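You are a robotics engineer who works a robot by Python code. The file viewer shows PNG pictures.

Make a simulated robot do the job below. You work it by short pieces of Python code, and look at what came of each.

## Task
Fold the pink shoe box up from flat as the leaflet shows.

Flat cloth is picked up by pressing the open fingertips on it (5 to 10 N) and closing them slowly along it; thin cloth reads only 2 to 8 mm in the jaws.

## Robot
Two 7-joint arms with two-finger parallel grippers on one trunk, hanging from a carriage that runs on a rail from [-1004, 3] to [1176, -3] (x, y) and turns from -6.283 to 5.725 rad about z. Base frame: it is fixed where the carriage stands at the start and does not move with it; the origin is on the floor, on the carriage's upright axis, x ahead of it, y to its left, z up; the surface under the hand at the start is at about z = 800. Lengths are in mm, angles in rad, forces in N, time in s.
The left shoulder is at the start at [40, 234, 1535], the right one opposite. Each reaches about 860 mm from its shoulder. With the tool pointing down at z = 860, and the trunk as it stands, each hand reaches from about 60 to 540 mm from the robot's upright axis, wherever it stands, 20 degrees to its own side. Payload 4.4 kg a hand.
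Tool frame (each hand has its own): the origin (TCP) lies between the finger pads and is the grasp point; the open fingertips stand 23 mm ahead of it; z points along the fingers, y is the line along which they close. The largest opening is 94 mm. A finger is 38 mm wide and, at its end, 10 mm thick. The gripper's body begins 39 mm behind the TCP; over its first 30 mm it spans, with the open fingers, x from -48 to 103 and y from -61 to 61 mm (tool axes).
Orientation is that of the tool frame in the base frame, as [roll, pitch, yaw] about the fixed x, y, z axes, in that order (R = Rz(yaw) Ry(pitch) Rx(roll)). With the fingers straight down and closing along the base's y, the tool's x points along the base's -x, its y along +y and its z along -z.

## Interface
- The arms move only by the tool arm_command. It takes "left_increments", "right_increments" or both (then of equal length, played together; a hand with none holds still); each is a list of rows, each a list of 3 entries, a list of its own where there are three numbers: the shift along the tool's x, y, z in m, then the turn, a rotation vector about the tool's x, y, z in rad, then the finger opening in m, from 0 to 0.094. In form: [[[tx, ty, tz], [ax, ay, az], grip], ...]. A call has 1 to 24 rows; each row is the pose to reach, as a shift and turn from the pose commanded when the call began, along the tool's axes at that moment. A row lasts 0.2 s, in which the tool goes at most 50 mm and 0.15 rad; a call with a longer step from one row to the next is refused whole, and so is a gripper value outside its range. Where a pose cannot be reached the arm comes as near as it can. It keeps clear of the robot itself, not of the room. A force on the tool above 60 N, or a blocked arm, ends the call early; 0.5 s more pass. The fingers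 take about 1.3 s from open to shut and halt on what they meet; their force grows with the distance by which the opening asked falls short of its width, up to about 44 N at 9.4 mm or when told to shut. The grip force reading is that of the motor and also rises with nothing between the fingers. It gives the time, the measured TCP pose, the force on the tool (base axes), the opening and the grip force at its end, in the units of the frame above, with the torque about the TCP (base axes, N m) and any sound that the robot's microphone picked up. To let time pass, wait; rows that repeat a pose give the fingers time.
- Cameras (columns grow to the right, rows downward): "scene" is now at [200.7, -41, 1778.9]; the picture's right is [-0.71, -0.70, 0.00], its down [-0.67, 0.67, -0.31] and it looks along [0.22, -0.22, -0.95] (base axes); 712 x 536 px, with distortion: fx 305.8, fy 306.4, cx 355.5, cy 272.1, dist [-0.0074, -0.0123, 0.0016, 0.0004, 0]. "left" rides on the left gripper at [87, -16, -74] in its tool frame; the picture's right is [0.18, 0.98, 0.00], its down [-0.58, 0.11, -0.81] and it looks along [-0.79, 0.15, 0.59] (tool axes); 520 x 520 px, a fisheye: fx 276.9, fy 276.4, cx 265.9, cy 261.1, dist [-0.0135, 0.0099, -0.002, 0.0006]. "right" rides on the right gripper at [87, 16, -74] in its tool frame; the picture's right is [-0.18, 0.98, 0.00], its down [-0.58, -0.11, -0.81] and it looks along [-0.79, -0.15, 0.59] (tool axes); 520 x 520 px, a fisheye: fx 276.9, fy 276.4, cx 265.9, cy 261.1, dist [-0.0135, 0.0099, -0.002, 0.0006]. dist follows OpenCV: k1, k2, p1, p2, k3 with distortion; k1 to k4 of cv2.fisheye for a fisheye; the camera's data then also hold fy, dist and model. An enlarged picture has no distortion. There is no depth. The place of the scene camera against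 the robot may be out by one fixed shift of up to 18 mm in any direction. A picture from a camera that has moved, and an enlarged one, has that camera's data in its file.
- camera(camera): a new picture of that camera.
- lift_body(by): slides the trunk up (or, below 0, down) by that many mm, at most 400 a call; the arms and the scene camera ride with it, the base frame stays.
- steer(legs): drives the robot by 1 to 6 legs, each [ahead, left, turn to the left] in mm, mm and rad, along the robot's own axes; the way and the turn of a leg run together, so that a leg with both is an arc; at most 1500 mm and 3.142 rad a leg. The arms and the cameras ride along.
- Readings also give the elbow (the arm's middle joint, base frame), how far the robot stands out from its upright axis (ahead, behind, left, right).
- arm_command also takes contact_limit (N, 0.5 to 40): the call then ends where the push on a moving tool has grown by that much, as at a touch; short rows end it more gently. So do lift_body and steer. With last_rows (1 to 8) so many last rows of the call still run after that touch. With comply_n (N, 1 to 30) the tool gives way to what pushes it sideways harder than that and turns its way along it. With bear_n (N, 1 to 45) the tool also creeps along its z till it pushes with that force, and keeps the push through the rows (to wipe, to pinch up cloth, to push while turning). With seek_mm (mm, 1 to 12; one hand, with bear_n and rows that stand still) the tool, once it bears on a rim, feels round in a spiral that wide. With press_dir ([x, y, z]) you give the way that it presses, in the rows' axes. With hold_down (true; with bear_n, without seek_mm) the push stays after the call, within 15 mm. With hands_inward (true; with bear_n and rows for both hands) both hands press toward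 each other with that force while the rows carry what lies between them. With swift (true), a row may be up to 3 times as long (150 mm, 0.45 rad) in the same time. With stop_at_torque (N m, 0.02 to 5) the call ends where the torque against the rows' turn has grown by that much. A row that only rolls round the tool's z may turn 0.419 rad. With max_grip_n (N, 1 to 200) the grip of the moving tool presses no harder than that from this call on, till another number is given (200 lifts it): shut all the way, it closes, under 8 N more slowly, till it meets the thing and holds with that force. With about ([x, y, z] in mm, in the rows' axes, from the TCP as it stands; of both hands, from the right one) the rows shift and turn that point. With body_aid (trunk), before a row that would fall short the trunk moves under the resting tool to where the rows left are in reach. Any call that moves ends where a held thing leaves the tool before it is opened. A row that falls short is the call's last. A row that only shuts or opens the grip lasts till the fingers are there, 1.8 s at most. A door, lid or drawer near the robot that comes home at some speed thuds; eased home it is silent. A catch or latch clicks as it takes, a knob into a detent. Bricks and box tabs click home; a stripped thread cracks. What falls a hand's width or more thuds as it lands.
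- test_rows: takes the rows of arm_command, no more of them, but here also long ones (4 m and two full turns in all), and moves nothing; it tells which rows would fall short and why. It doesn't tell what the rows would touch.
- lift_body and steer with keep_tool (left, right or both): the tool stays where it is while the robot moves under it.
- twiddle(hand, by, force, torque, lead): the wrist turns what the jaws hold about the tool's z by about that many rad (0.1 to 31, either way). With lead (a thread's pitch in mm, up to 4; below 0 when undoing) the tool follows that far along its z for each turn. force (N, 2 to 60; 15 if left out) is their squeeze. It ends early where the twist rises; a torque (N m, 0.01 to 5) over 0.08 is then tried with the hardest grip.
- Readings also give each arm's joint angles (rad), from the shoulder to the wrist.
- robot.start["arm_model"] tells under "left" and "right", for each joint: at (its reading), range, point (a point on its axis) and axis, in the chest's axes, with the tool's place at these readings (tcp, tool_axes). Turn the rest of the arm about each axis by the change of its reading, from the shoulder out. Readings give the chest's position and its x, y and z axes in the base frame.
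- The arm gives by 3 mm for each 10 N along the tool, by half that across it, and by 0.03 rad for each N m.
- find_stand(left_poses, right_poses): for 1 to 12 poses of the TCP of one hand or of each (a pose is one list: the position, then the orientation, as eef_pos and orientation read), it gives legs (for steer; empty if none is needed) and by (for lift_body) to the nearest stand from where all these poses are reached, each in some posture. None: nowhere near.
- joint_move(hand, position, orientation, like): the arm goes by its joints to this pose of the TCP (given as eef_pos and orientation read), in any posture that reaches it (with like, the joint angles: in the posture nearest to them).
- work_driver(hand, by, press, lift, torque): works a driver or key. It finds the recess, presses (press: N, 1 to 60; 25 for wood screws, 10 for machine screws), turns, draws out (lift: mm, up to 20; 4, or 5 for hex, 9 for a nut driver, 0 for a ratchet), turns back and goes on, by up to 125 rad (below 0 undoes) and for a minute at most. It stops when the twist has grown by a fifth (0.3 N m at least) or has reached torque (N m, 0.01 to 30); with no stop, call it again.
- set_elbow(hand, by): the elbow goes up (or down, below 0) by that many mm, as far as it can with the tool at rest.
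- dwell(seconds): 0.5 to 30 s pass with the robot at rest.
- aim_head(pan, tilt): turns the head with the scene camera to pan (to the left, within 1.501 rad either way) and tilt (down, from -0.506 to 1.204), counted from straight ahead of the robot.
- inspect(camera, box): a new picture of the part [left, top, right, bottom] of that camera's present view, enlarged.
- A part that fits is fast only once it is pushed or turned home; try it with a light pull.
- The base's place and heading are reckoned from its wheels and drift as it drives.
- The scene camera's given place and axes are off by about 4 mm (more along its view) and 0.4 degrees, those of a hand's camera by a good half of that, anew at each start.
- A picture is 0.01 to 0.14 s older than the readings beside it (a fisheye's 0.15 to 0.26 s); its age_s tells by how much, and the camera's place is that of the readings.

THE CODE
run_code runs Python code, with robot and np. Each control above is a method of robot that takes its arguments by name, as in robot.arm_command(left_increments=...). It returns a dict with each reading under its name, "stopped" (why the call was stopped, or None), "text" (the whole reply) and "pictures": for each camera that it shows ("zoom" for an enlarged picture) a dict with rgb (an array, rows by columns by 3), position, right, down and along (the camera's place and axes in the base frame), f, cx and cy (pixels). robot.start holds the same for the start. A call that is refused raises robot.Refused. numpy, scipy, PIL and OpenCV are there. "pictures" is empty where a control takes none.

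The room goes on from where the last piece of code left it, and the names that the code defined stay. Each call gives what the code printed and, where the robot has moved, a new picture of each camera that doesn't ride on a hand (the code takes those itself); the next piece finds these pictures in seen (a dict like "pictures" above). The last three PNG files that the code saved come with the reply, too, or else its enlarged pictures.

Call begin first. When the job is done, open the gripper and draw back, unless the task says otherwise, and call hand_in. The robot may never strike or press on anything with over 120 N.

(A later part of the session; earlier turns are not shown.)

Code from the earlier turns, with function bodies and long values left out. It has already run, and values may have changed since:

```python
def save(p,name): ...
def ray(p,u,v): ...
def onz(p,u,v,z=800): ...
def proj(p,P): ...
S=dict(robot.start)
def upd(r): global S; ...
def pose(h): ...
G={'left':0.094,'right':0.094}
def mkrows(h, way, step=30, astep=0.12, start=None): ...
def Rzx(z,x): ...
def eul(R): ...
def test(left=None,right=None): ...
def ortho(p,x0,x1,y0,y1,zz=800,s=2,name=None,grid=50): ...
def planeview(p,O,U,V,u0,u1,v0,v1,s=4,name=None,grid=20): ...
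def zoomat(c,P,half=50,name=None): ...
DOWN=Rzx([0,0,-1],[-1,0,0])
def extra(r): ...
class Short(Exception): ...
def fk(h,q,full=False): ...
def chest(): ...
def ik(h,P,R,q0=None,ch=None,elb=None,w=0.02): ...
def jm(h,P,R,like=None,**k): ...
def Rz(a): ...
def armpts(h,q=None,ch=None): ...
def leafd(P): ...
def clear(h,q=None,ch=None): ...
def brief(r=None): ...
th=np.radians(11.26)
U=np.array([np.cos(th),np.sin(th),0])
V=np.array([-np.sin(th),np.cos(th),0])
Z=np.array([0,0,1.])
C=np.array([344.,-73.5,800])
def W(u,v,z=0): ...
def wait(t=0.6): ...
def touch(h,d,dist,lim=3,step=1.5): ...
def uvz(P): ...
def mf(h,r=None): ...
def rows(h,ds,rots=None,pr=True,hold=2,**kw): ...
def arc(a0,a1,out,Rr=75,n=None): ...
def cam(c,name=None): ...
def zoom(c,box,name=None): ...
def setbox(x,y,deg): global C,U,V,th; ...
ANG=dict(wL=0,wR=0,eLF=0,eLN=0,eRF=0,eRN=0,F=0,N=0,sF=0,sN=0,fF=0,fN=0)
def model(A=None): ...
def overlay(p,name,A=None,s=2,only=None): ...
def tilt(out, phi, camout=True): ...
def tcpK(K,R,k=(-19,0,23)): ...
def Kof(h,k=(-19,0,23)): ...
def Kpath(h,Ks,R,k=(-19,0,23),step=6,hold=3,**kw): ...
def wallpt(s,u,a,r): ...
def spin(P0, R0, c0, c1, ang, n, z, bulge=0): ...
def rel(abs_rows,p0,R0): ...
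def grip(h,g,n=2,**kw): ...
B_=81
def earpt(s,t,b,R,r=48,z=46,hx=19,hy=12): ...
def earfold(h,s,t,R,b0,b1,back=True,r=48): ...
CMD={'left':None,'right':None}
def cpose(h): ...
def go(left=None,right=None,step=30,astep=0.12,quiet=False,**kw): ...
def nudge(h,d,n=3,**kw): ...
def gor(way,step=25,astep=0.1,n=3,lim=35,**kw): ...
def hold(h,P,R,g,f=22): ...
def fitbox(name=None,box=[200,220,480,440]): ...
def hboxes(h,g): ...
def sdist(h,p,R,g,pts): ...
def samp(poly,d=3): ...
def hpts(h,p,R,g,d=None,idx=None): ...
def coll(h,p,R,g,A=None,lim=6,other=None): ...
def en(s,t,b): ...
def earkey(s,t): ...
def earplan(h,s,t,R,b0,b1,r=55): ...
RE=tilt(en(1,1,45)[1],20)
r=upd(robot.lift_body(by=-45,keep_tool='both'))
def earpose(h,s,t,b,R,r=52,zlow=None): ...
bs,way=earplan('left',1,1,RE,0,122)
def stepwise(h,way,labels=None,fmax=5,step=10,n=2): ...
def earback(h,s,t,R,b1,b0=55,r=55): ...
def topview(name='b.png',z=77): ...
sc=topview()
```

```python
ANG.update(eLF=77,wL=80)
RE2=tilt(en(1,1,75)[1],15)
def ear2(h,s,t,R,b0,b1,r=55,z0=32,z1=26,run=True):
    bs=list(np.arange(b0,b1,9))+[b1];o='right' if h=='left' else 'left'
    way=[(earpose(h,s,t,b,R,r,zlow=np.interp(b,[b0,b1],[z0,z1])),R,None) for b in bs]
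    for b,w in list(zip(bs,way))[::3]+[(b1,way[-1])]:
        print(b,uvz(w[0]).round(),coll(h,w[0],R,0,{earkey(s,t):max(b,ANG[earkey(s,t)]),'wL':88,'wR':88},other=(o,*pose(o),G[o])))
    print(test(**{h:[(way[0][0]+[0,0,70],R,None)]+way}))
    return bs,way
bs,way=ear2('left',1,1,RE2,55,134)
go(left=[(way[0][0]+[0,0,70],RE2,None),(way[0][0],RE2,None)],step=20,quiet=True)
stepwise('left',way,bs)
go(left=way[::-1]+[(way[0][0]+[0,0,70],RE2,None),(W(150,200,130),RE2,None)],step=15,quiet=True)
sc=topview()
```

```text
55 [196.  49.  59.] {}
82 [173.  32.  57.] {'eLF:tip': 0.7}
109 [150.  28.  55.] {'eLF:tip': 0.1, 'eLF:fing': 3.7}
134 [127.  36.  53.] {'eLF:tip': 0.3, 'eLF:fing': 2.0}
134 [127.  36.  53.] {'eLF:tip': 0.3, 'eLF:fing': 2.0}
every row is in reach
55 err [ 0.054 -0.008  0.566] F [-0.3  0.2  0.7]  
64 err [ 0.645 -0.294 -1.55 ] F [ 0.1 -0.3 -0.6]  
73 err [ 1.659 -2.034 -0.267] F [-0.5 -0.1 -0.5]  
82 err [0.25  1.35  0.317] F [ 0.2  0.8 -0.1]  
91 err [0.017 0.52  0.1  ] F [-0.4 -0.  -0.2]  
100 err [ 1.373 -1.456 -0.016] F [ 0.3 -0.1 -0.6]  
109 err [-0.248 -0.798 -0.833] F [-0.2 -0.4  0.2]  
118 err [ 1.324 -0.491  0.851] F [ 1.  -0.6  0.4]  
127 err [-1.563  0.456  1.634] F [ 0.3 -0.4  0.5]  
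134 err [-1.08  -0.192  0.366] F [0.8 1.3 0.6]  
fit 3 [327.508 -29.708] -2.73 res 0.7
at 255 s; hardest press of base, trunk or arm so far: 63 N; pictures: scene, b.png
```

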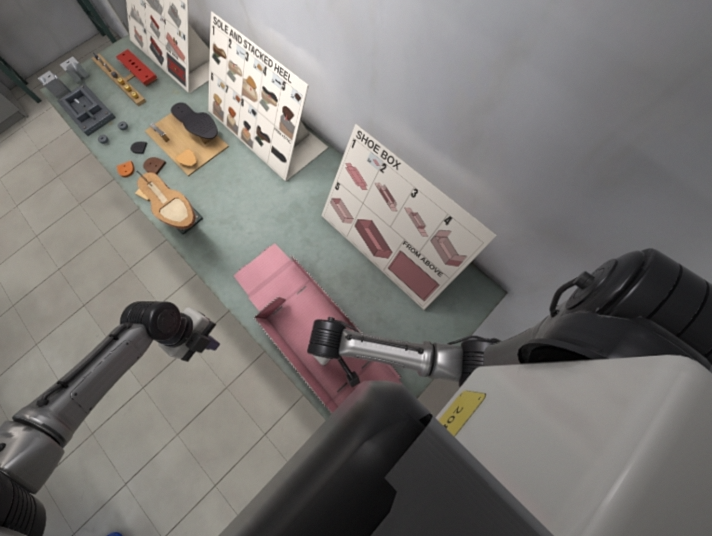

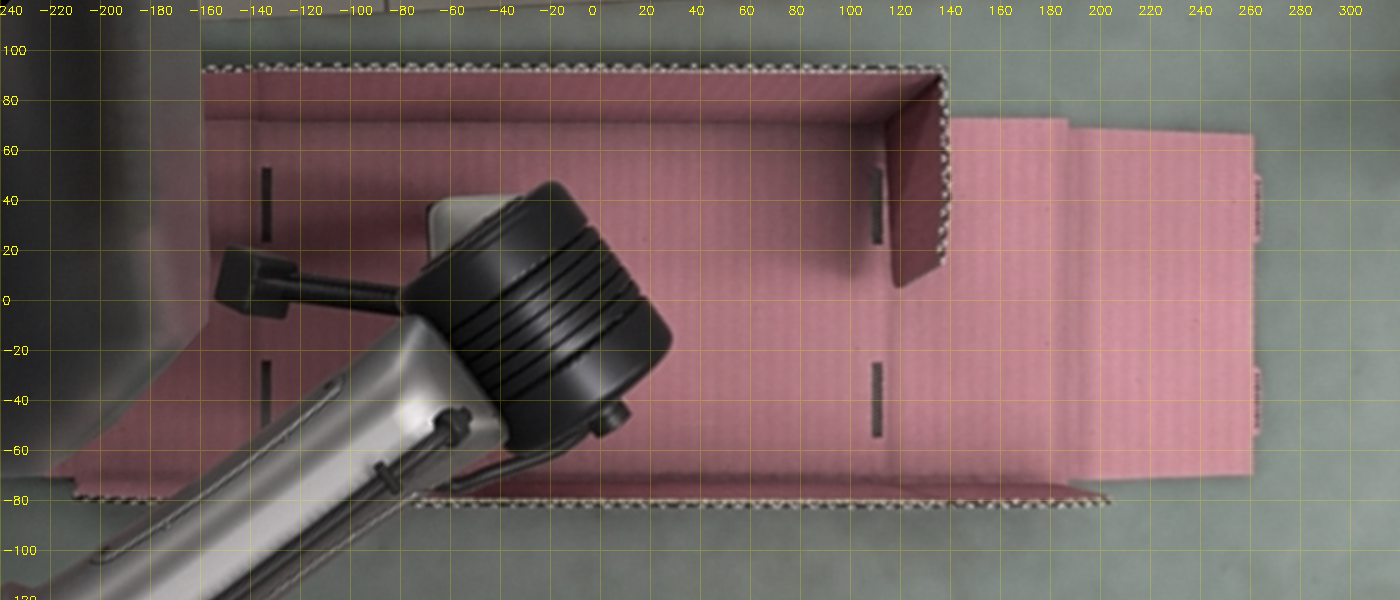

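```python
ANG.update(eLF=88,wL=81)
hold('right',W(50,-8,26),Rz(th)@DOWN,0.07)
RE=tilt(en(1,-1,35)[1],20)
bs,way=ear2('left',1,-1,RE,-14,76,z0=8,z1=8)
RE2=tilt(en(1,-1,75)[1],15)
bs2,way2=ear2('left',1,-1,RE2,25,134)
```

```text
l [486.4 163.2 929.1] [3.141 0.261 0.212] F [-0.4 -1.2  0.2] w 0.1 6.4 el [ 369.  379. 1281.]
r [375.3 -38.1 826. ] [3.142 0.001 3.098] F [-6.9 -2.3 22.6] w 69.6 0.1 el [  92. -199. 1021.]
  stopped None t 259.6 []
  clr {'leaf': 127, 'wall': 208}
-14 [-198.  123.   36.] {'table': 8.0}
13 [-204.   97.   36.] {'eLN:tip': 3.8, 'table': 8.0}
40 [-198.   68.   36.] {'eLN:tip': 0.6, 'N:tip': 5.0, 'table': 8.0}
67 [-184.   49.   36.] {'eLN:tip': 0.1, 'eLN:body': 1.7, 'N:tip': 5.0, 'table': 8.0}
76 [-177.   45.   36.] {'wL:body': 3.2, 'eLN:body': -1.2, 'eLN:tip': -0.5, 'N:tip': 5.0, 'table': 8.0}
every row is in reach
25 [-210.   76.   59.] {'eLN:tip': -0.1, 'eLN:fing': 0.6}
52 [-198.   52.   58.] {'eLN:tip': 3.2}
79 [-175.   33.   56.] {'eLN:tip': 0.2}
106 [-152.   27.   55.] {'eLN:tip': 0.2, 'eLN:fing': 3.9}
133 [-128.   36.   53.] {'eLN:tip': 0.3, 'eLN:fing': 2.1}
134 [-127.   36.   53.] {'eLN:tip': 0.3, 'eLN:fing': 2.0}
every row is in reach
at 260 s; hardest press of base, trunk or arm so far: 63 N; pictures: scene
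```

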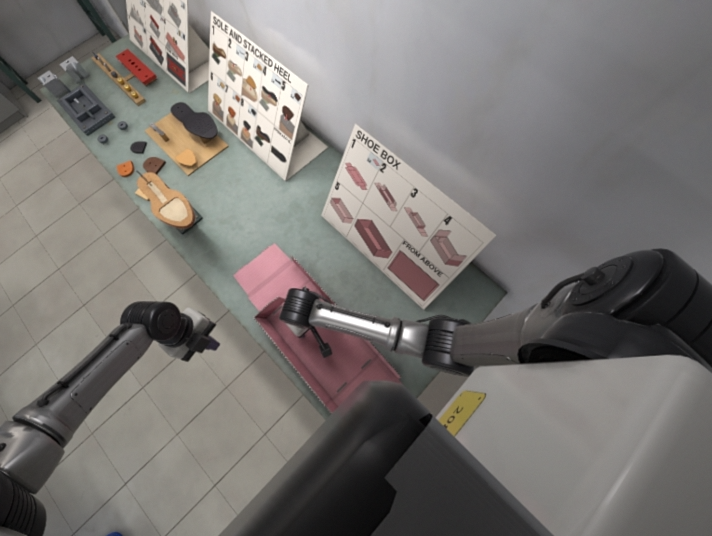

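```python
bs,way=ear2('left',1,-1,RE,-16,62,z0=8,z1=8)
go(left=[(W(-50,220,130),Rzx(-Z,V),None),(way[0][0]+[0,20,90],RE,None),(way[0][0]+[0,5,5],RE,None)],step=25,quiet=True)
ok=stepwise('left',way,bs)
if ok:
    bs2,way2=ear2('left',1,-1,RE2,15,134)
    go(left=way[::-1][:6]+[(way2[0][0],RE2,None)],step=12,quiet=True)
    ok=stepwise('left',way2,bs2)
if ok:
    go(left=way2[::-1][:9]+[(way2[::-1][8][0]+[0,0,70],RE2,None)],step=15,quiet=True)
    ANG.update(eLN=88)
pl=cam('left');overlay(pl,'a.png')
```

```text
-16 [-198.  125.   36.] {}
11 [-204.   99.   36.] {'eLN:tip': 4.2, 'table': 8.0}
38 [-199.   70.   36.] {'eLN:tip': 0.2, 'N:tip': 5.0, 'table': 8.0}
62 [-188.   52.   36.] {'eLN:tip': -0.4, 'eLN:body': 3.2, 'N:tip': 5.0, 'table': 8.0}
62 [-188.   52.   36.] {'eLN:tip': -0.4, 'eLN:body': 3.2, 'N:tip': 5.0, 'table': 8.0}
every row is in reach
-16 err [ 0.041  0.442 -0.311] F [0.  0.  0.1]  
-7 err [0.789 0.785 2.189] F [ 0.8 -0.6  0.2]  
2 err [ 0.969  0.448 -0.111] F [ 0.  -0.2  0. ]  
11 err [-1.231 -0.256 -0.411] F [-0.7  0.5  0.4]  
20 err [ 0.815  0.518 -0.311] F [ 0.7  0.8 -0.4]  
29 err [ 1.128 -0.766  0.889] F [-1.1  0.3  0.6]  
38 err [-0.132  0.767  0.389] F [-1.2  1.  -1. ]  
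47 err [ 0.605  0.983 -1.511] F [-0.3  1.2  0.1]  
56 err [0.12  1.741 0.589] F [-0.2  1.6 -0.3]  
62 err [0.268 0.784 0.389] F [-0.1  1.2  0. ]  
15 [-212.   85.   59.] {'eLN:tip': -0.9, 'eLN:fing': -0.4}
42 [-204.   60.   58.] {'eLN:tip': -0.5, 'eLN:fing': 2.4}
69 [-184.   39.   56.] {'eLN:tip': 0.4}
96 [-161.   28.   55.] {'eLN:tip': 3.4}
123 [-137.   31.   54.] {'eLN:tip': 0.5, 'eLN:fing': 2.9}
134 [-127.   36.   53.] {'eLN:tip': 0.3, 'eLN:fing': 2.0}
every row is in reach
15 err [ 0.533 -0.778 -0.034] F [-0.2 -0.3 -0.5]  
24 err [-0.342 -0.628  1.02 ] F [ 0.2  0.4 -0.1]  
33 err [-0.325 -0.054  0.474] F [0.1 0.3 0.2]  
42 err [-0.025  0.629  1.727] F [ 0.1  0.8 -0.1]  
51 err [-1.46   0.657 -0.319] F [-0.3  0.2 -0.7]  
60 err [ 2.96  -0.426 -0.165] F [-0.2  0.9 -0.3]  
69 err [-0.34   0.768  0.389] F [-1.7  0.5  0.4]  
78 err [-0.473 -1.214 -0.357] F [-0.7 -0.3  0.4]  
87 err [0.333 0.516 0.696] F [-1.1  0.4  0.1]  
96 err [ 0.817  0.756 -0.05 ] F [-1.8  0.1  0.5]  
105 err [-0.42   1.698 -0.596] F [-0.7  0.4  0.4]  
114 err [-0.207 -0.519  1.158] F [-1.1 -0.5 -1.2]  
123 err [ 0.252 -0.574  1.512] F [-0.2 -0.8  0.1]  
132 err [ 0.278 -0.205 -0.235] F [-0.8 -0.4 -0.1]  
134 err [0.778 0.1   0.966] F [-0.9 -0.8  0.9]
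at 289 s; hardest press of base, trunk or arm so far: 63 N; pictures: scene, a.png
```

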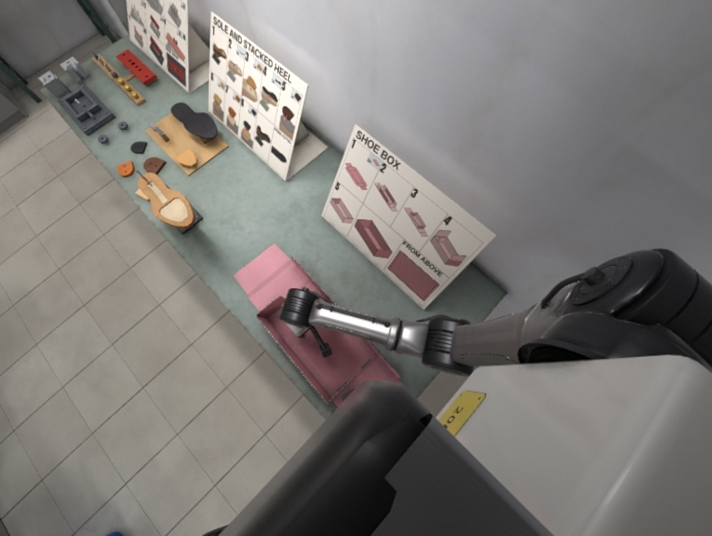

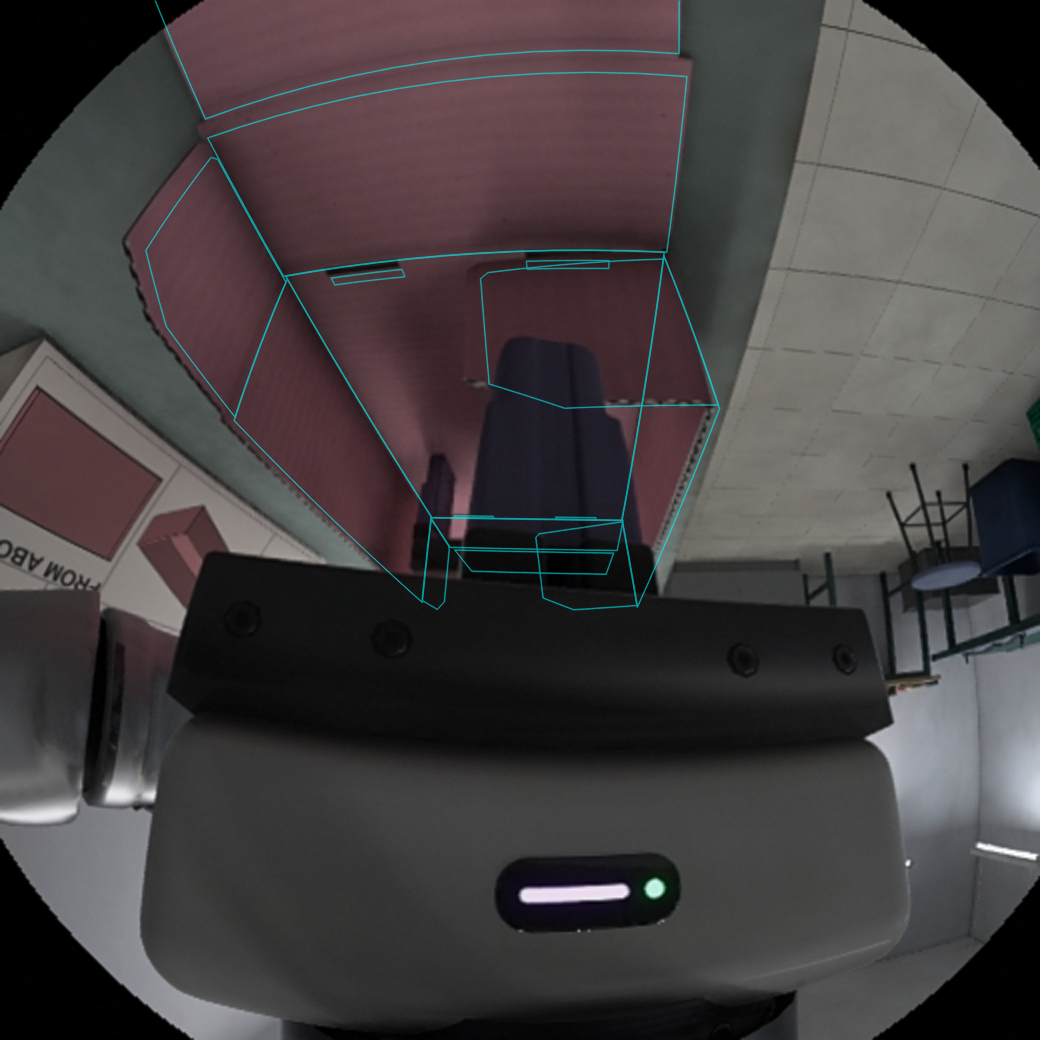

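```python
EAR=75
go(left=[(W(-100,160,150),Rzx(-Z,V-U),None),(W(0,200,150),Rz(th)@DOWN,0.05)],step=25,quiet=True)
def parkright():
    p,R=pose('right')
    gor([(np.r_[p[:2],935],R,None),([250,-130,945],DOWN,None),([85,-205,950],Rz(-0.6)@DOWN,None)])
parkright()
sc=topview()
def pickspin(c1,deg1,vw=86,bulge=70,lift=75,uw=0):
    Rp=Rz(th)@DOWN
    go(left=[(W(uw,vw,140),Rp,0.05),(W(uw,vw,140),Rp,0.05),(W(uw,vw,56),Rp,0.05)],step=18,quiet=True)
    go(left=[(W(uw,82,56),Rp,0.012)]*5,quiet=True)
    grip('left',0.0,n=4,max_grip_n=15)
    P0,R0=cpose('left')
    ang=np.radians(deg1)-np.pi-th
    way=spin(P0,R0,C,np.array([c1[0],c1[1],800.]),ang,24,lift,bulge=bulge)
    t=test(left=[(P0+[0,0,lift],R0,None)]+way[1::2]);print(t)
    if 'every row' not in t: raise Short()
    go(left=[(P0+[0,0,lift],R0,None)]*2,step=8,quiet=True)
    go(left=way[:12],step=20,astep=0.08,quiet=True)
    go(left=way[12:],step=20,astep=0.08)
def setdown():
    p,R=cpose('left')
    go(left=(np.r_[p[:2],864],R,None),step=10,quiet=True)
    go(left=(np.r_[p[:2],850],R,None),step=1.5,contact_limit=3,quiet=True);print(pose('left')[0],S['stopped'])
    grip('left',0.04,n=3)
    p,R=pose('left')
    go(left=[(p+[0,0,95],R,None)],quiet=True)
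    go(left=[([340,100,970],Rz(-2.3)@DOWN,None),([330,220,950],Rz(-np.pi/2)@DOWN,0.0)],astep=0.14,quiet=True)
```

```text
l [338.3 171.6 950.6] [-3.136 -0.004  3.094] F [-0.3 -0.2 -0.7] w 49.9 0.1 el [ 210.  470. 1153.]
r [  84.4 -206.7  948.8] [-3.141 -0.004  2.537] F [-0.2  1.  -0.3] w 69.3 0.0 el [-228. -295. 1136.]
  stopped None t 298.7 []
  clr {'leaf': 144, 'wall': 133}
fit 3 [327.873 -29.609] -2.68 res 0.8
at 299 s; hardest press of base, trunk or arm so far: 63 N; pictures: scene, b.png
```

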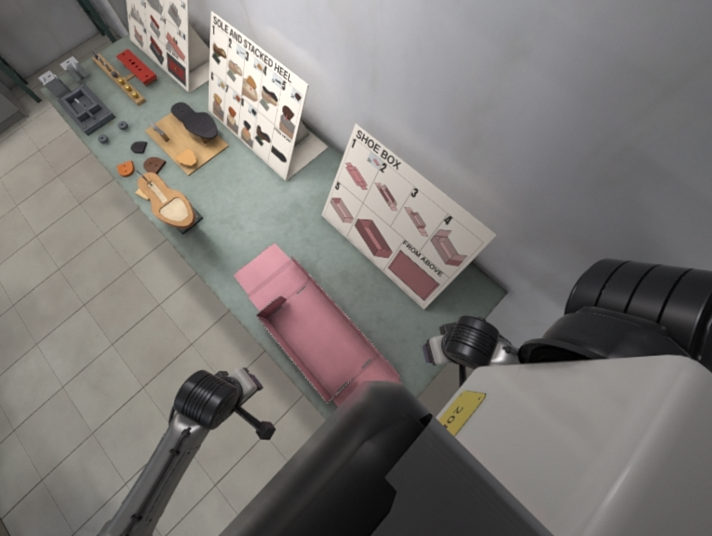

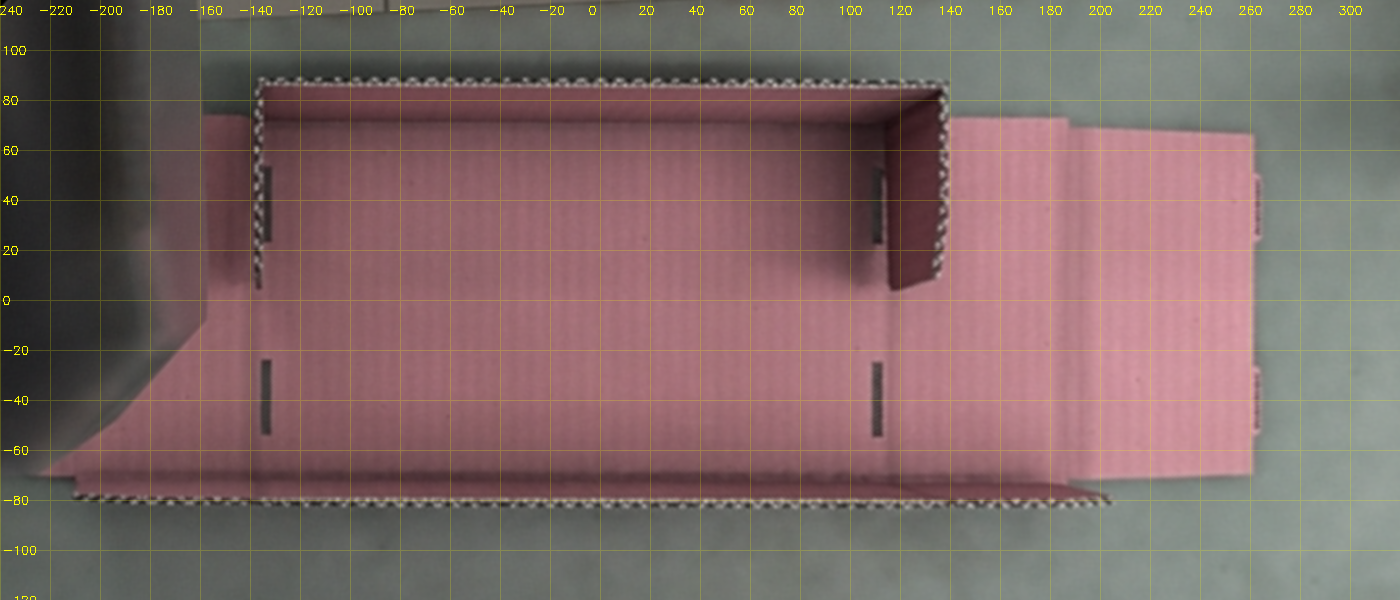

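```python
pickspin((328,-26),0,vw=85)
setdown()
setbox(328,-26,0);ANG.update(wL=90,wR=85,eRF=89,eRN=89,eLF=0,eLN=0)
sc=topview()
```

```text
left w 2.6 13.2 F [ 0.13 -0.14  0.08]  
every row is in reach
l [ 326.9 -105.9  930. ] [3.136 0.001 0.002] F [-0.1 -0.8 -1.6] w 2.8 15.0 el [ 364.  202. 1203.]
r [  84.5 -206.8  948.8] [-3.14  -0.004  2.539] F [-0.2  0.4 -0.2] w 69.3 0.0 el [-229. -297. 1138.]
  stopped None t 318.7 []
  clr {'leaf': 144, 'wall': 133}
[ 326.9 -107.9  854.6] stopped in row 9 (left hand): the force on the tool changed by as much as was asked; the commanded pose now lies on the row's line, as far along as the tool got
left w 39.6 0.1 F [0.23 0.19 0.19]  
fit 3 [327.245 -24.625] -0.24 res 1.1
at 329 s; hardest press of base, trunk or arm so far: 63 N; pictures: scene, b.png
```

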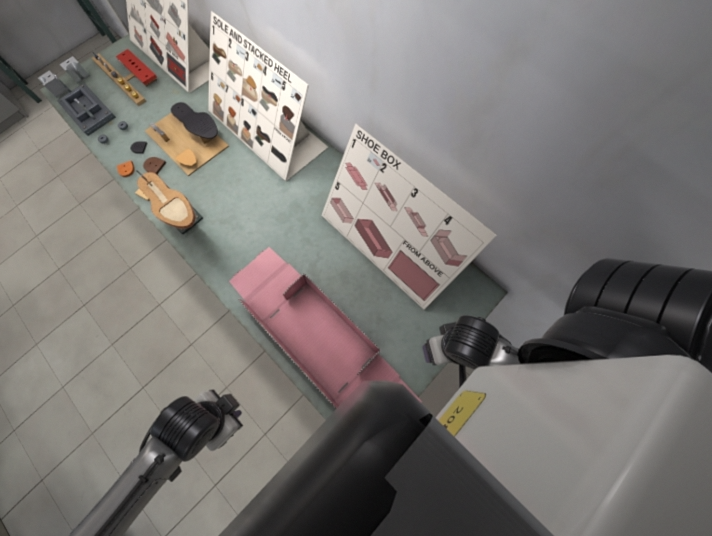

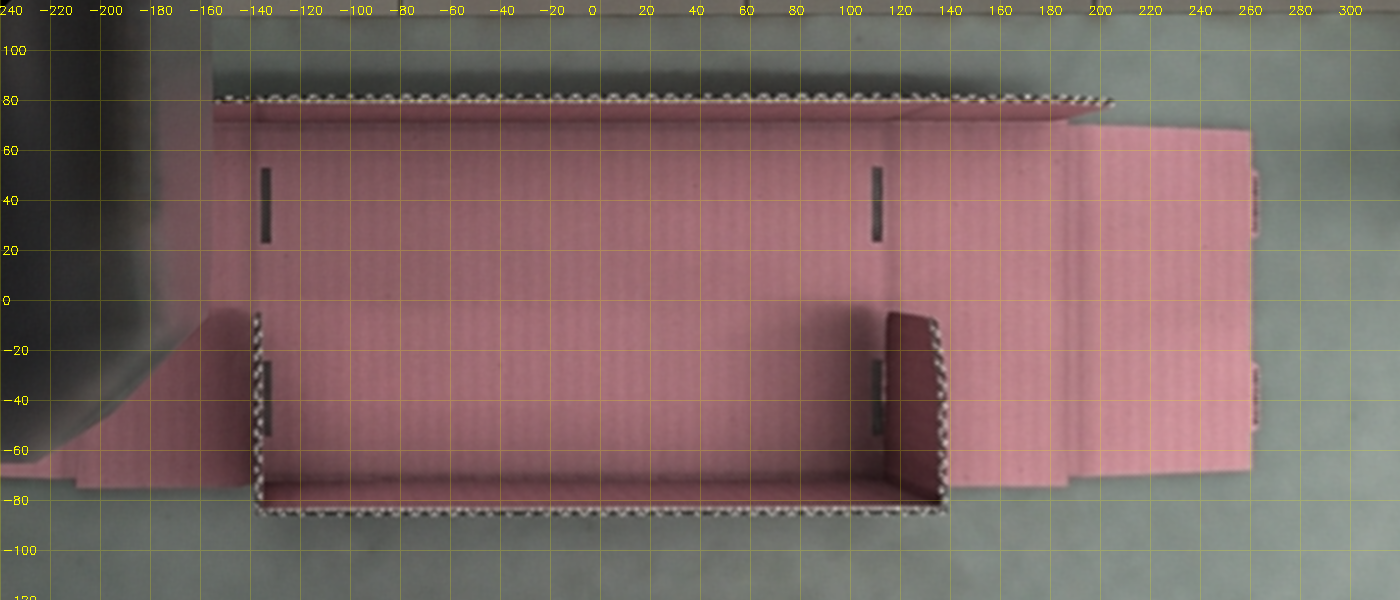

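```python
ANG.update(wL=90,wR=87.5,eRF=90,eRN=90,eLF=0,eLN=0)
gor([([250,-130,945],DOWN,0.07),(W(-45,-5,135),Rz(th)@DOWN,0.07),(W(-45,-5,45),Rz(th)@DOWN,0.07)])
hold('right',W(-45,-5,26),Rz(th)@DOWN,0.07)
RE=tilt(en(1,1,35)[1],20);RE2=tilt(en(1,1,75)[1],15)
bs,way=ear2('left',1,1,RE,-12,62,z0=8,z1=8)
bs2,way2=ear2('left',1,1,RE2,15,134,r=51)
```

```text
l [327.9 219.9 949.2] [-3.142  0.005  1.576] F [ 0.6 -0.3  0. ] w 0.0 33.9 el [ 241.  513. 1235.]
r [283.3 -30.  844.1] [ 3.133 -0.001  3.134] F [ 0.1  1.3 -0.3] w 69.3 0.0 el [  13. -216. 1016.]
  stopped None t 335.4 []
  clr {'leaf': 157, 'wall': 207}
l [328.5 220.5 949.1] [-3.142  0.007  1.576] F [ 0.7 -0.7  0.3] w 0.0 34.4 el [ 241.  513. 1235.]
r [283.5 -31.3 825.4] [3.142 0.    3.139] F [-5.1 -3.3 22.1] w 69.3 0.1 el [  14. -216. 1018.]
  stopped None t 339.7 []
  clr {'leaf': 156, 'wall': 206}
-12 [199. 122.  36.] {'table': 8.0}
15 [204.  94.  36.] {'eLF:tip': 3.3, 'table': 8.0}
42 [198.  67.  36.] {'eLF:tip': 1.0, 'F:tip': 5.0, 'table': 8.0}
62 [188.  52.  36.] {'eLF:tip': 0.1, 'eLF:body': 3.2, 'F:tip': 5.0, 'table': 8.0}
62 [188.  52.  36.] {'eLF:tip': 0.1, 'eLF:body': 3.2, 'F:tip': 5.0, 'table': 8.0}
every row is in reach
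15 [208.  86.  59.] {'eLF:tip': -0.7, 'eLF:fing': -0.6}
42 [201.  63.  58.] {'eLF:tip': -0.4, 'eLF:fing': 2.3}
69 [183.  43.  56.] {'eLF:tip': 0.4}
96 [162.  32.  55.] {'eLF:tip': 3.4}
123 [139.  34.  54.] {'eLF:tip': 0.5, 'eLF:fing': 2.7}
134 [130.  39.  53.] {'eLF:tip': 0.3, 'eLF:fing': 1.9}
every row is in reach
at 340 s; hardest press of base, trunk or arm so far: 63 N; pictures: scene
```

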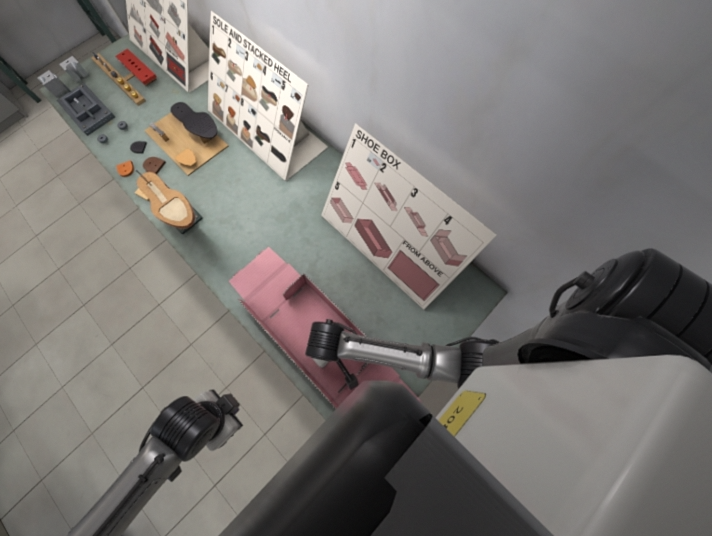

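```python
def doear(t,b1=133):
    RE=tilt(en(1,t,35)[1],20);RE2=tilt(en(1,t,75)[1],15)
    bs=list(np.arange(-12,62,9))+[62];way=[(earpose('left',1,t,b,RE,55,zlow=8),RE,0.0) for b in bs]
    bs2=list(np.arange(15,b1,9))+[b1];way2=[(earpose('left',1,t,b,RE2,52,zlow=np.interp(b,[15,b1],[32,26])),RE2,0.0) for b in bs2]
    go(left=[(way[0][0]+[0,20,90],RE,0.0),(way[0][0]+[0,5,5],RE,0.0)],step=25,quiet=True)
    if not stepwise('left',way,bs): return False
    go(left=way[::-1][:6]+[(way2[0][0],RE2,None)],step=12,quiet=True)
    if not stepwise('left',way2,bs2): return False
    go(left=way2[::-1][:9]+[(way2[::-1][8][0]+[0,0,70],RE2,None),(W(t*130,200,140),RE2,None)],step=15,quiet=True)
    ANG[earkey(1,t)]=89;return True
print(doear(1))
sc=topview()
```

```text
-12 err [-1.46  -1.148  0.289] F [-0.3 -0.   0. ]  
-3 err [0.401 1.219 0.889] F [ 0.3 -0.3 -0.4]  
6 err [-0.306  0.013 -1.311] F [-0.   0.8  0.3]  
15 err [-0.081  2.069  0.789] F [ 0.8  0.6 -0.9]  
24 err [-0.245  1.182 -0.111] F [-0.2  2.2 -0.6]  
33 err [ 1.269  1.523 -0.511] F [ 0.5  1.3 -0.1]  
42 err [0.163 1.82  0.689] F [ 1.7  0.1 -0.3]  
51 err [ 0.033  1.802 -0.411] F [0.4 1.7 0.3]  
60 err [0.088 1.895 0.189] F [ 0.2  1.6 -0.2]  
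62 err [0.427 1.159 0.689] F [ 0.1  1.8 -0.5]  
15 err [-0.522  0.631  0.666] F [ 0.5 -0.3  0.1]  
24 err [1.33  0.615 0.824] F [ 0.2  0.  -1.1]  
33 err [-1.197 -1.38   1.481] F [ 0.2  0.  -0.7]  
42 err [-0.795 -0.889 -1.361] F [-0.3 -0.2  1. ]  
51 err [0.195 0.523 0.797] F [ 0.  -0.2  0.2]  
60 err [-0.772  0.633 -1.246] F [0.3 0.6 0.5]  
69 err [0.394 0.192 1.012] F [1.1 0.5 0.2]  
78 err [ 0.048 -0.422  0.37 ] F [0.9 0.6 0.7]  
87 err [0.184 0.056 0.527] F [1.  1.1 0.1]  
96 err [ 0.545 -0.31   0.985] F [1.2 0.8 0.9]  
105 err [ 0.819 -1.347 -0.558] F [ 1.2 -0.3 -0.9]  
114 err [ 1.219 -1.245 -0.4  ] F [0.6 0.3 0.8]  
123 err [ 1.214 -0.619  0.158] F [ 1.6  0.7 -0.4]  
132 err [ 1.494 -1.764  1.215] F [ 1.6 -0.4  0. ]  
133 err [-1.335  0.113  1.366] F [ 0.6 -1.1 -0.4]  
True
fit 2 [327.378 -24.765] -0.03 res 1.2
at 370 s; hardest press of base, trunk or arm so far: 63 N; pictures: scene, b.png
```

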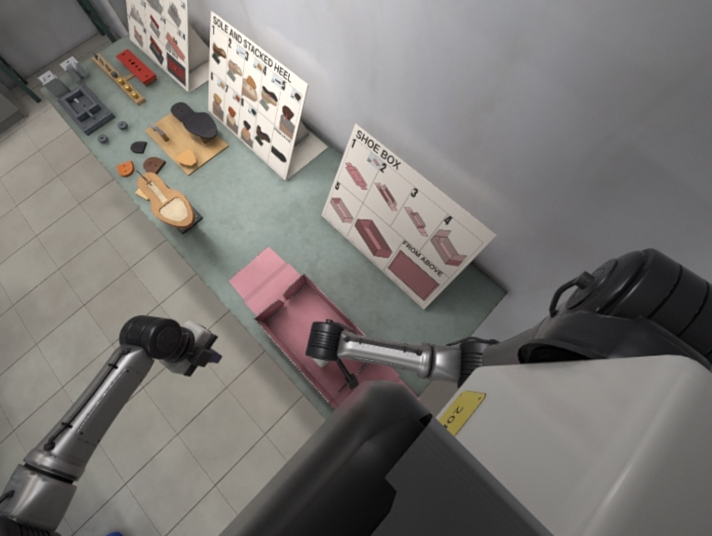

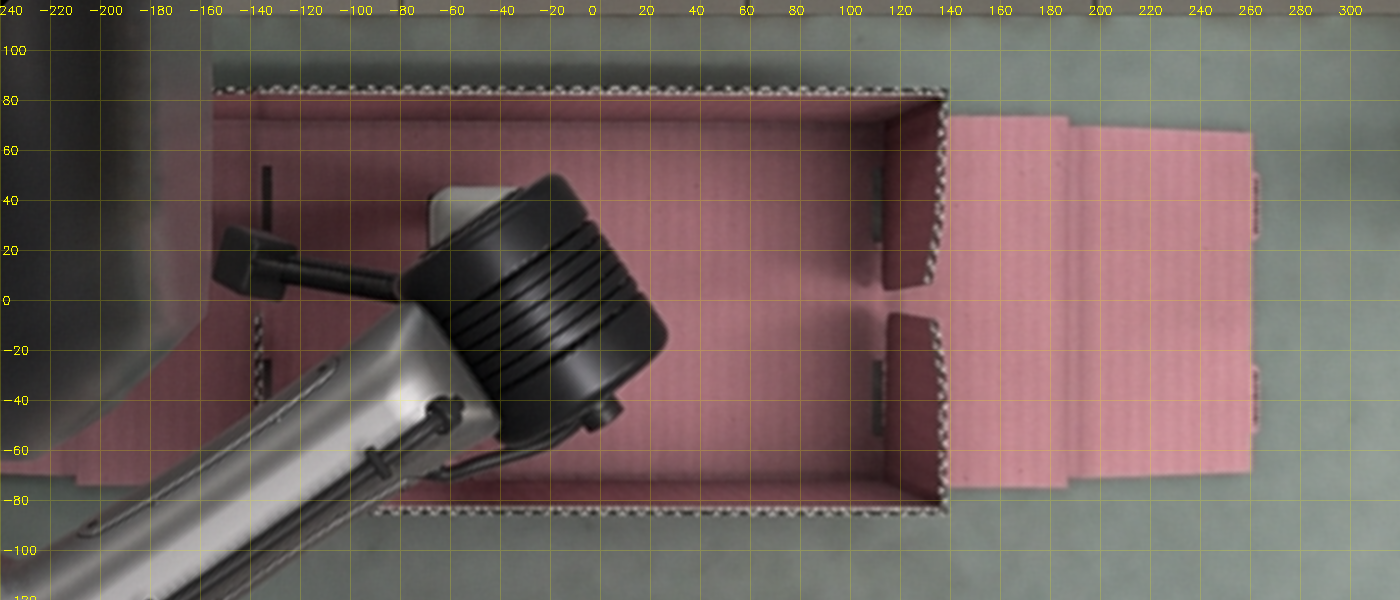

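```python
ANG.update(eLF=92,wL=87.5)
hold('right',W(50,-5,26),Rz(th)@DOWN,0.07)
go(left=[(W(-50,220,130),Rzx(-Z,V),None)],quiet=True)
print(doear(-1,130))
sc=topview()
```

```text
l [457.5 174.6 940.3] [-3.134  0.256  0.261] F [-0.1  0.5  0. ] w 0.0 34.3 el [ 325.  425. 1241.]
r [376.5 -28.2 826.3] [3.142 0.    3.139] F [-6.7 -2.4 22.2] w 69.3 0.1 el [  97. -193. 1023.]
  stopped None t 374.2 []
  clr {'leaf': 129, 'wall': 206}
-12 err [-0.541  0.839 -0.811] F [0.3 0.4 0.3]  
-3 err [ 0.829  0.987 -0.711] F [-0.6  0.1  0.1]  
6 err [-0.215  0.376  0.789] F [-0.1  0.3  0.3]  
15 err [-0.203  0.229  0.689] F [-1.1  0.7 -0.8]  
24 err [-0.687 -0.254  0.389] F [ 0.6  0.8 -1.2]  
33 err [0.845 0.894 0.789] F [-0.8  1.5 -0.5]  
42 err [-1.712  0.107  1.189] F [-0.5  0.5 -0.4]  
51 err [0.052 0.108 0.089] F [-0.1  1.7  0.9]  
60 err [ 0.326  0.826 -0.011] F [-0.2  0.2 -0.7]  
62 err [-0.003 -2.106  0.389] F [-1.3 -0.3  0. ]  
15 err [ 0.083  1.566 -0.434] F [ 0.1  0.9 -0.3]  
24 err [-2.729 -0.853  0.536] F [-0.9 -0.4 -0.2]  
33 err [-0.356 -0.322 -1.195] F [ 0.5 -0.7  0.2]  
42 err [ 0.978 -1.113  1.775] F [-0.1 -0.3 -0.1]  
51 err [ 0.017 -0.783 -0.856] F [-0.3  1.   0.1]  
60 err [1.216 2.362 1.014] F [-0.2  0.4 -0.5]  
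69 err [ 0.084 -0.35  -1.216] F [-1.1  0.6  0.1]  
78 err [0.056 0.374 0.453] F [-0.8  0.9 -0.3]  
87 err [ 0.135  0.582 -0.277] F [ 0.1  0.7 -0.3]  
96 err [-0.114  0.95  -1.008] F [-0.9  1.4  0.6]  
105 err [-1.08   1.048 -0.238] F [-0.7 -0.3 -0.7]  
114 err [ 0.415 -0.013  0.431] F [-0.3 -0.3 -0.2]  
123 err [ 0.906 -1.549 -0.299] F [-0.8 -0.  -0.1]  
130 err [-0.007 -0.787  1.066] F [-1.5 -1.3  0.4]  
True
no fit 1
at 405 s; hardest press of base, trunk or arm so far: 63 N; pictures: scene, b.png
```

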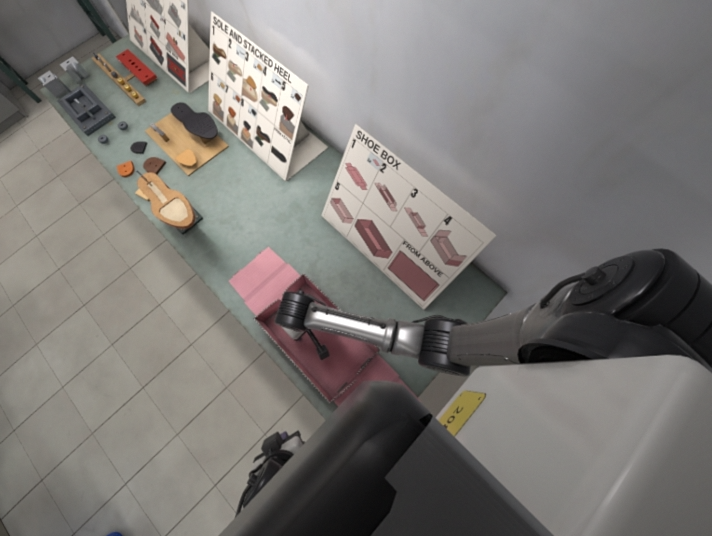

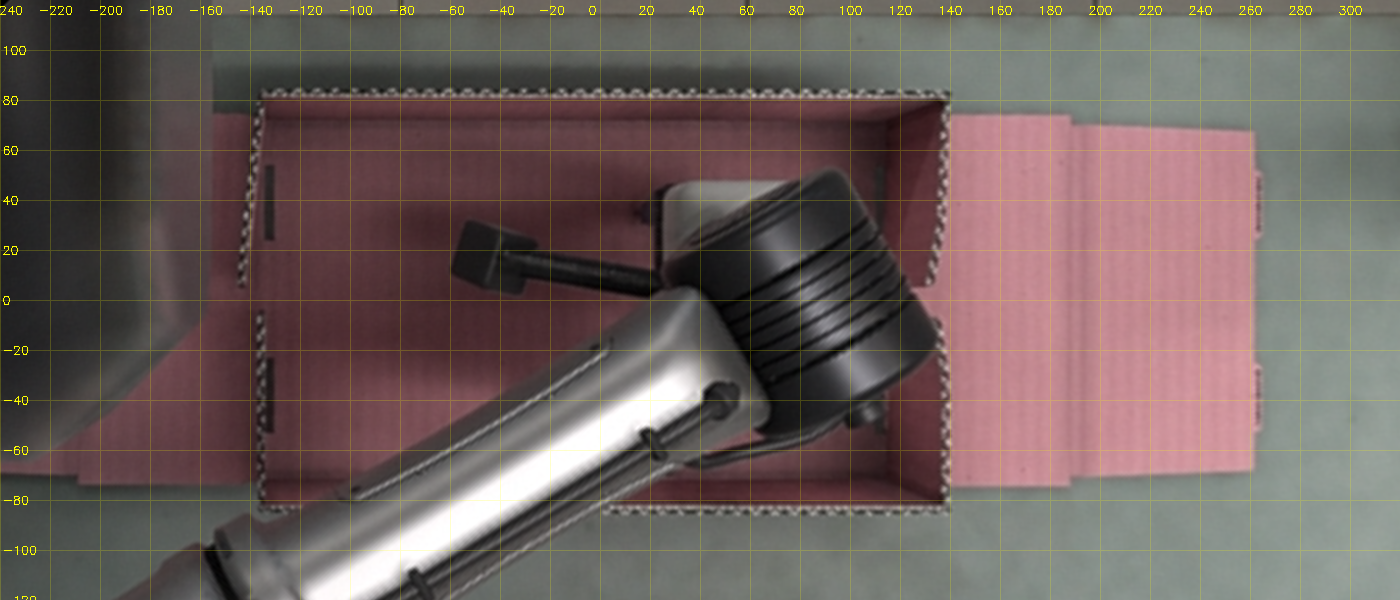

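```python
setbox(327.8,-24.7,-0.1);ANG.update(eLN=84,wL=88.5)
RE2=tilt(en(1,-1,75)[1],15)
bs2=list(np.arange(60,136,9))+[136];way2=[(earpose('left',1,-1,b,RE2,52,zlow=np.interp(b,[15,136],[32,26])),RE2,0.0) for b in bs2]
go(left=[(way2[0][0]+[0,0,75],RE2,None),(way2[0][0],RE2,None)],step=20,quiet=True)
if stepwise('left',way2,bs2):
    go(left=way2[::-1]+[(way2[0][0]+[0,0,75],RE2,None),(W(-100,160,150),Rzx(-Z,V-U),None),(W(0,200,150),Rz(th)@DOWN,0.05)],step=18,quiet=True)
    parkright()
    sc=topview()
```

```text
60 err [-0.061 -0.73   1.198] F [-0.2 -0.1  0.2]  
69 err [-0.487  0.067  0.244] F [ 0.2 -0.1 -0.4]  
78 err [ 0.39   0.301 -0.01 ] F [0.1 0.  0.5]  
87 err [-0.125 -0.584  0.136] F [ 0.  -0.2  0.3]  
96 err [-0.374  0.992 -0.317] F [ 0.4 -0.2  0.2]  
105 err [ 0.164 -0.799  0.829] F [-0.4  0.2 -0.2]  
114 err [-0.144 -0.151  0.075] F [-0.   0.7  0.3]  
123 err [0.442 0.822 0.922] F [-0.5  0.5  0.3]  
132 err [-0.455  0.318  1.068] F [-0.3 -0.1  0.2]  
136 err [-1.557 -1.78  -0.634] F [-1.  -0.5  0.7]  
l [327.9 176.4 949.3] [ 3.14  -0.001  3.139] F [ 1.3  0.  -0.1] w 49.6 0.0 el [ 149.  446. 1102.]
r [  85.9 -205.2  951. ] [-3.139 -0.007  2.542] F [-0.5 -0.3  0.8] w 69.3 0.1 el [-231. -293. 1134.]
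  stopped None t 427.7 []
  clr {'leaf': 145, 'wall': 137}
fit 2 [328.772 -23.635] -0.12 res 1.4
at 428 s; hardest press of base, trunk or arm so far: 63 N; pictures: scene, b.png
```

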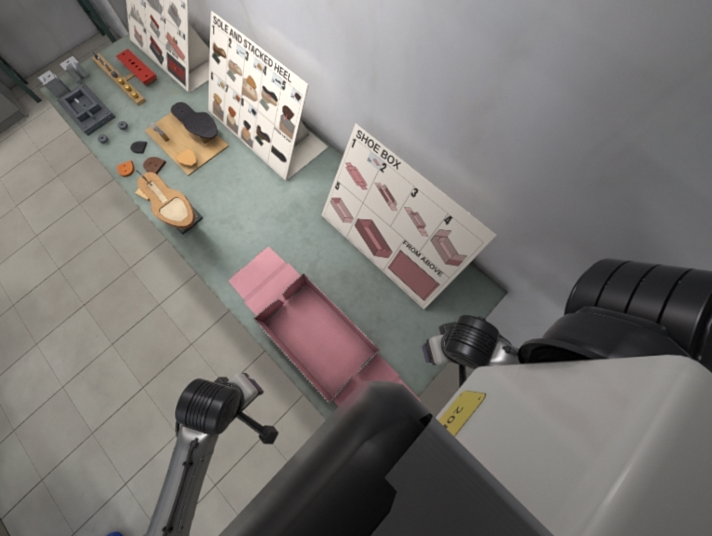

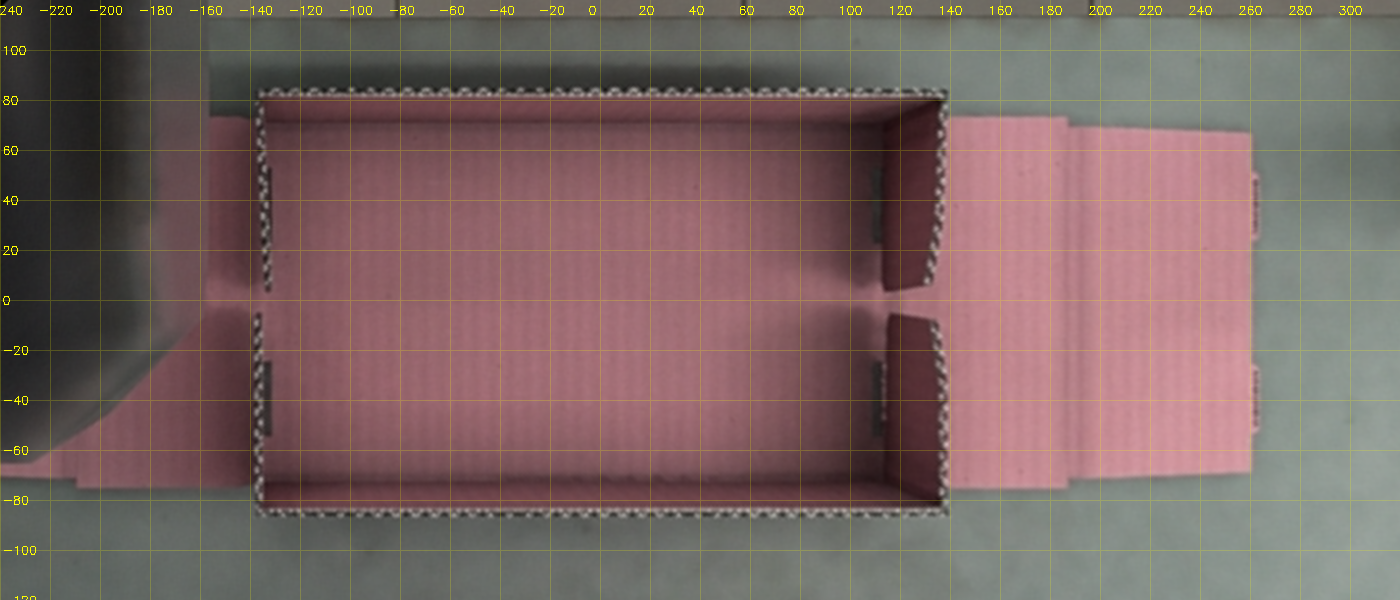

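```python
pickspin((330,42),90,vw=83,bulge=25)
def setdown(away=None):
    p,R=cpose('left')
    go(left=(np.r_[p[:2],864],R,None),step=10,quiet=True)
    go(left=(np.r_[p[:2],850],R,None),step=1.5,contact_limit=3,quiet=True);print(pose('left')[0],S['stopped'])
    grip('left',0.04,n=3)
    p,R=pose('left')
    go(left=[(p+[0,0,30],R,None),(p+[0,0,125],R,None)],step=20,quiet=True)
setdown()
go(left=[([420,250,1000],Rz(-0.7)@DOWN,None)],quiet=True)
setbox(330,42,90)
ANG.update(wL=88,wR=88,eLF=90,eLN=90,eRF=90,eRN=90)
def topview(name='b.png',z=77,fit=True):
    box=[190,215,450,490]
    sc=fitbox(box=box) if fit else zoom('scene',box)
    planeview(sc,W(0,0,z),U,V,-300,320,-120,120,s=2.3,name=name);return sc
sc=topview(z=3);overlay(sc,'a.png')
```

```text
left w 2.6 14.4 F [-0.1  -0.05  0.07]  
every row is in reach
l [411.9  41.6 931. ] [3.141 0.005 1.568] F [ 0.   1.4 -1.1] w 2.6 14.6 el [ 287.  345. 1134.]
r [  85.7 -205.   951.2] [-3.138 -0.006  2.543] F [-0.6 -0.5 -0.5] w 69.3 0.1 el [-231. -294. 1132.]
  stopped None t 443.2 []
  clr {'leaf': 146, 'wall': 137}
[411.2  42.2 856.2] stopped in row 8 (left hand): the force on the tool changed by as much as was asked; the commanded pose now lies on the row's line, as far along as the tool got
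left w 39.4 0.1 F [ 0.17 -0.08  0.05]  
fit 3 [330.149  40.291] 89.48 res 2.5
at 453 s; hardest press of base, trunk or arm so far: 63 N; pictures: scene, b.png, a.png
```

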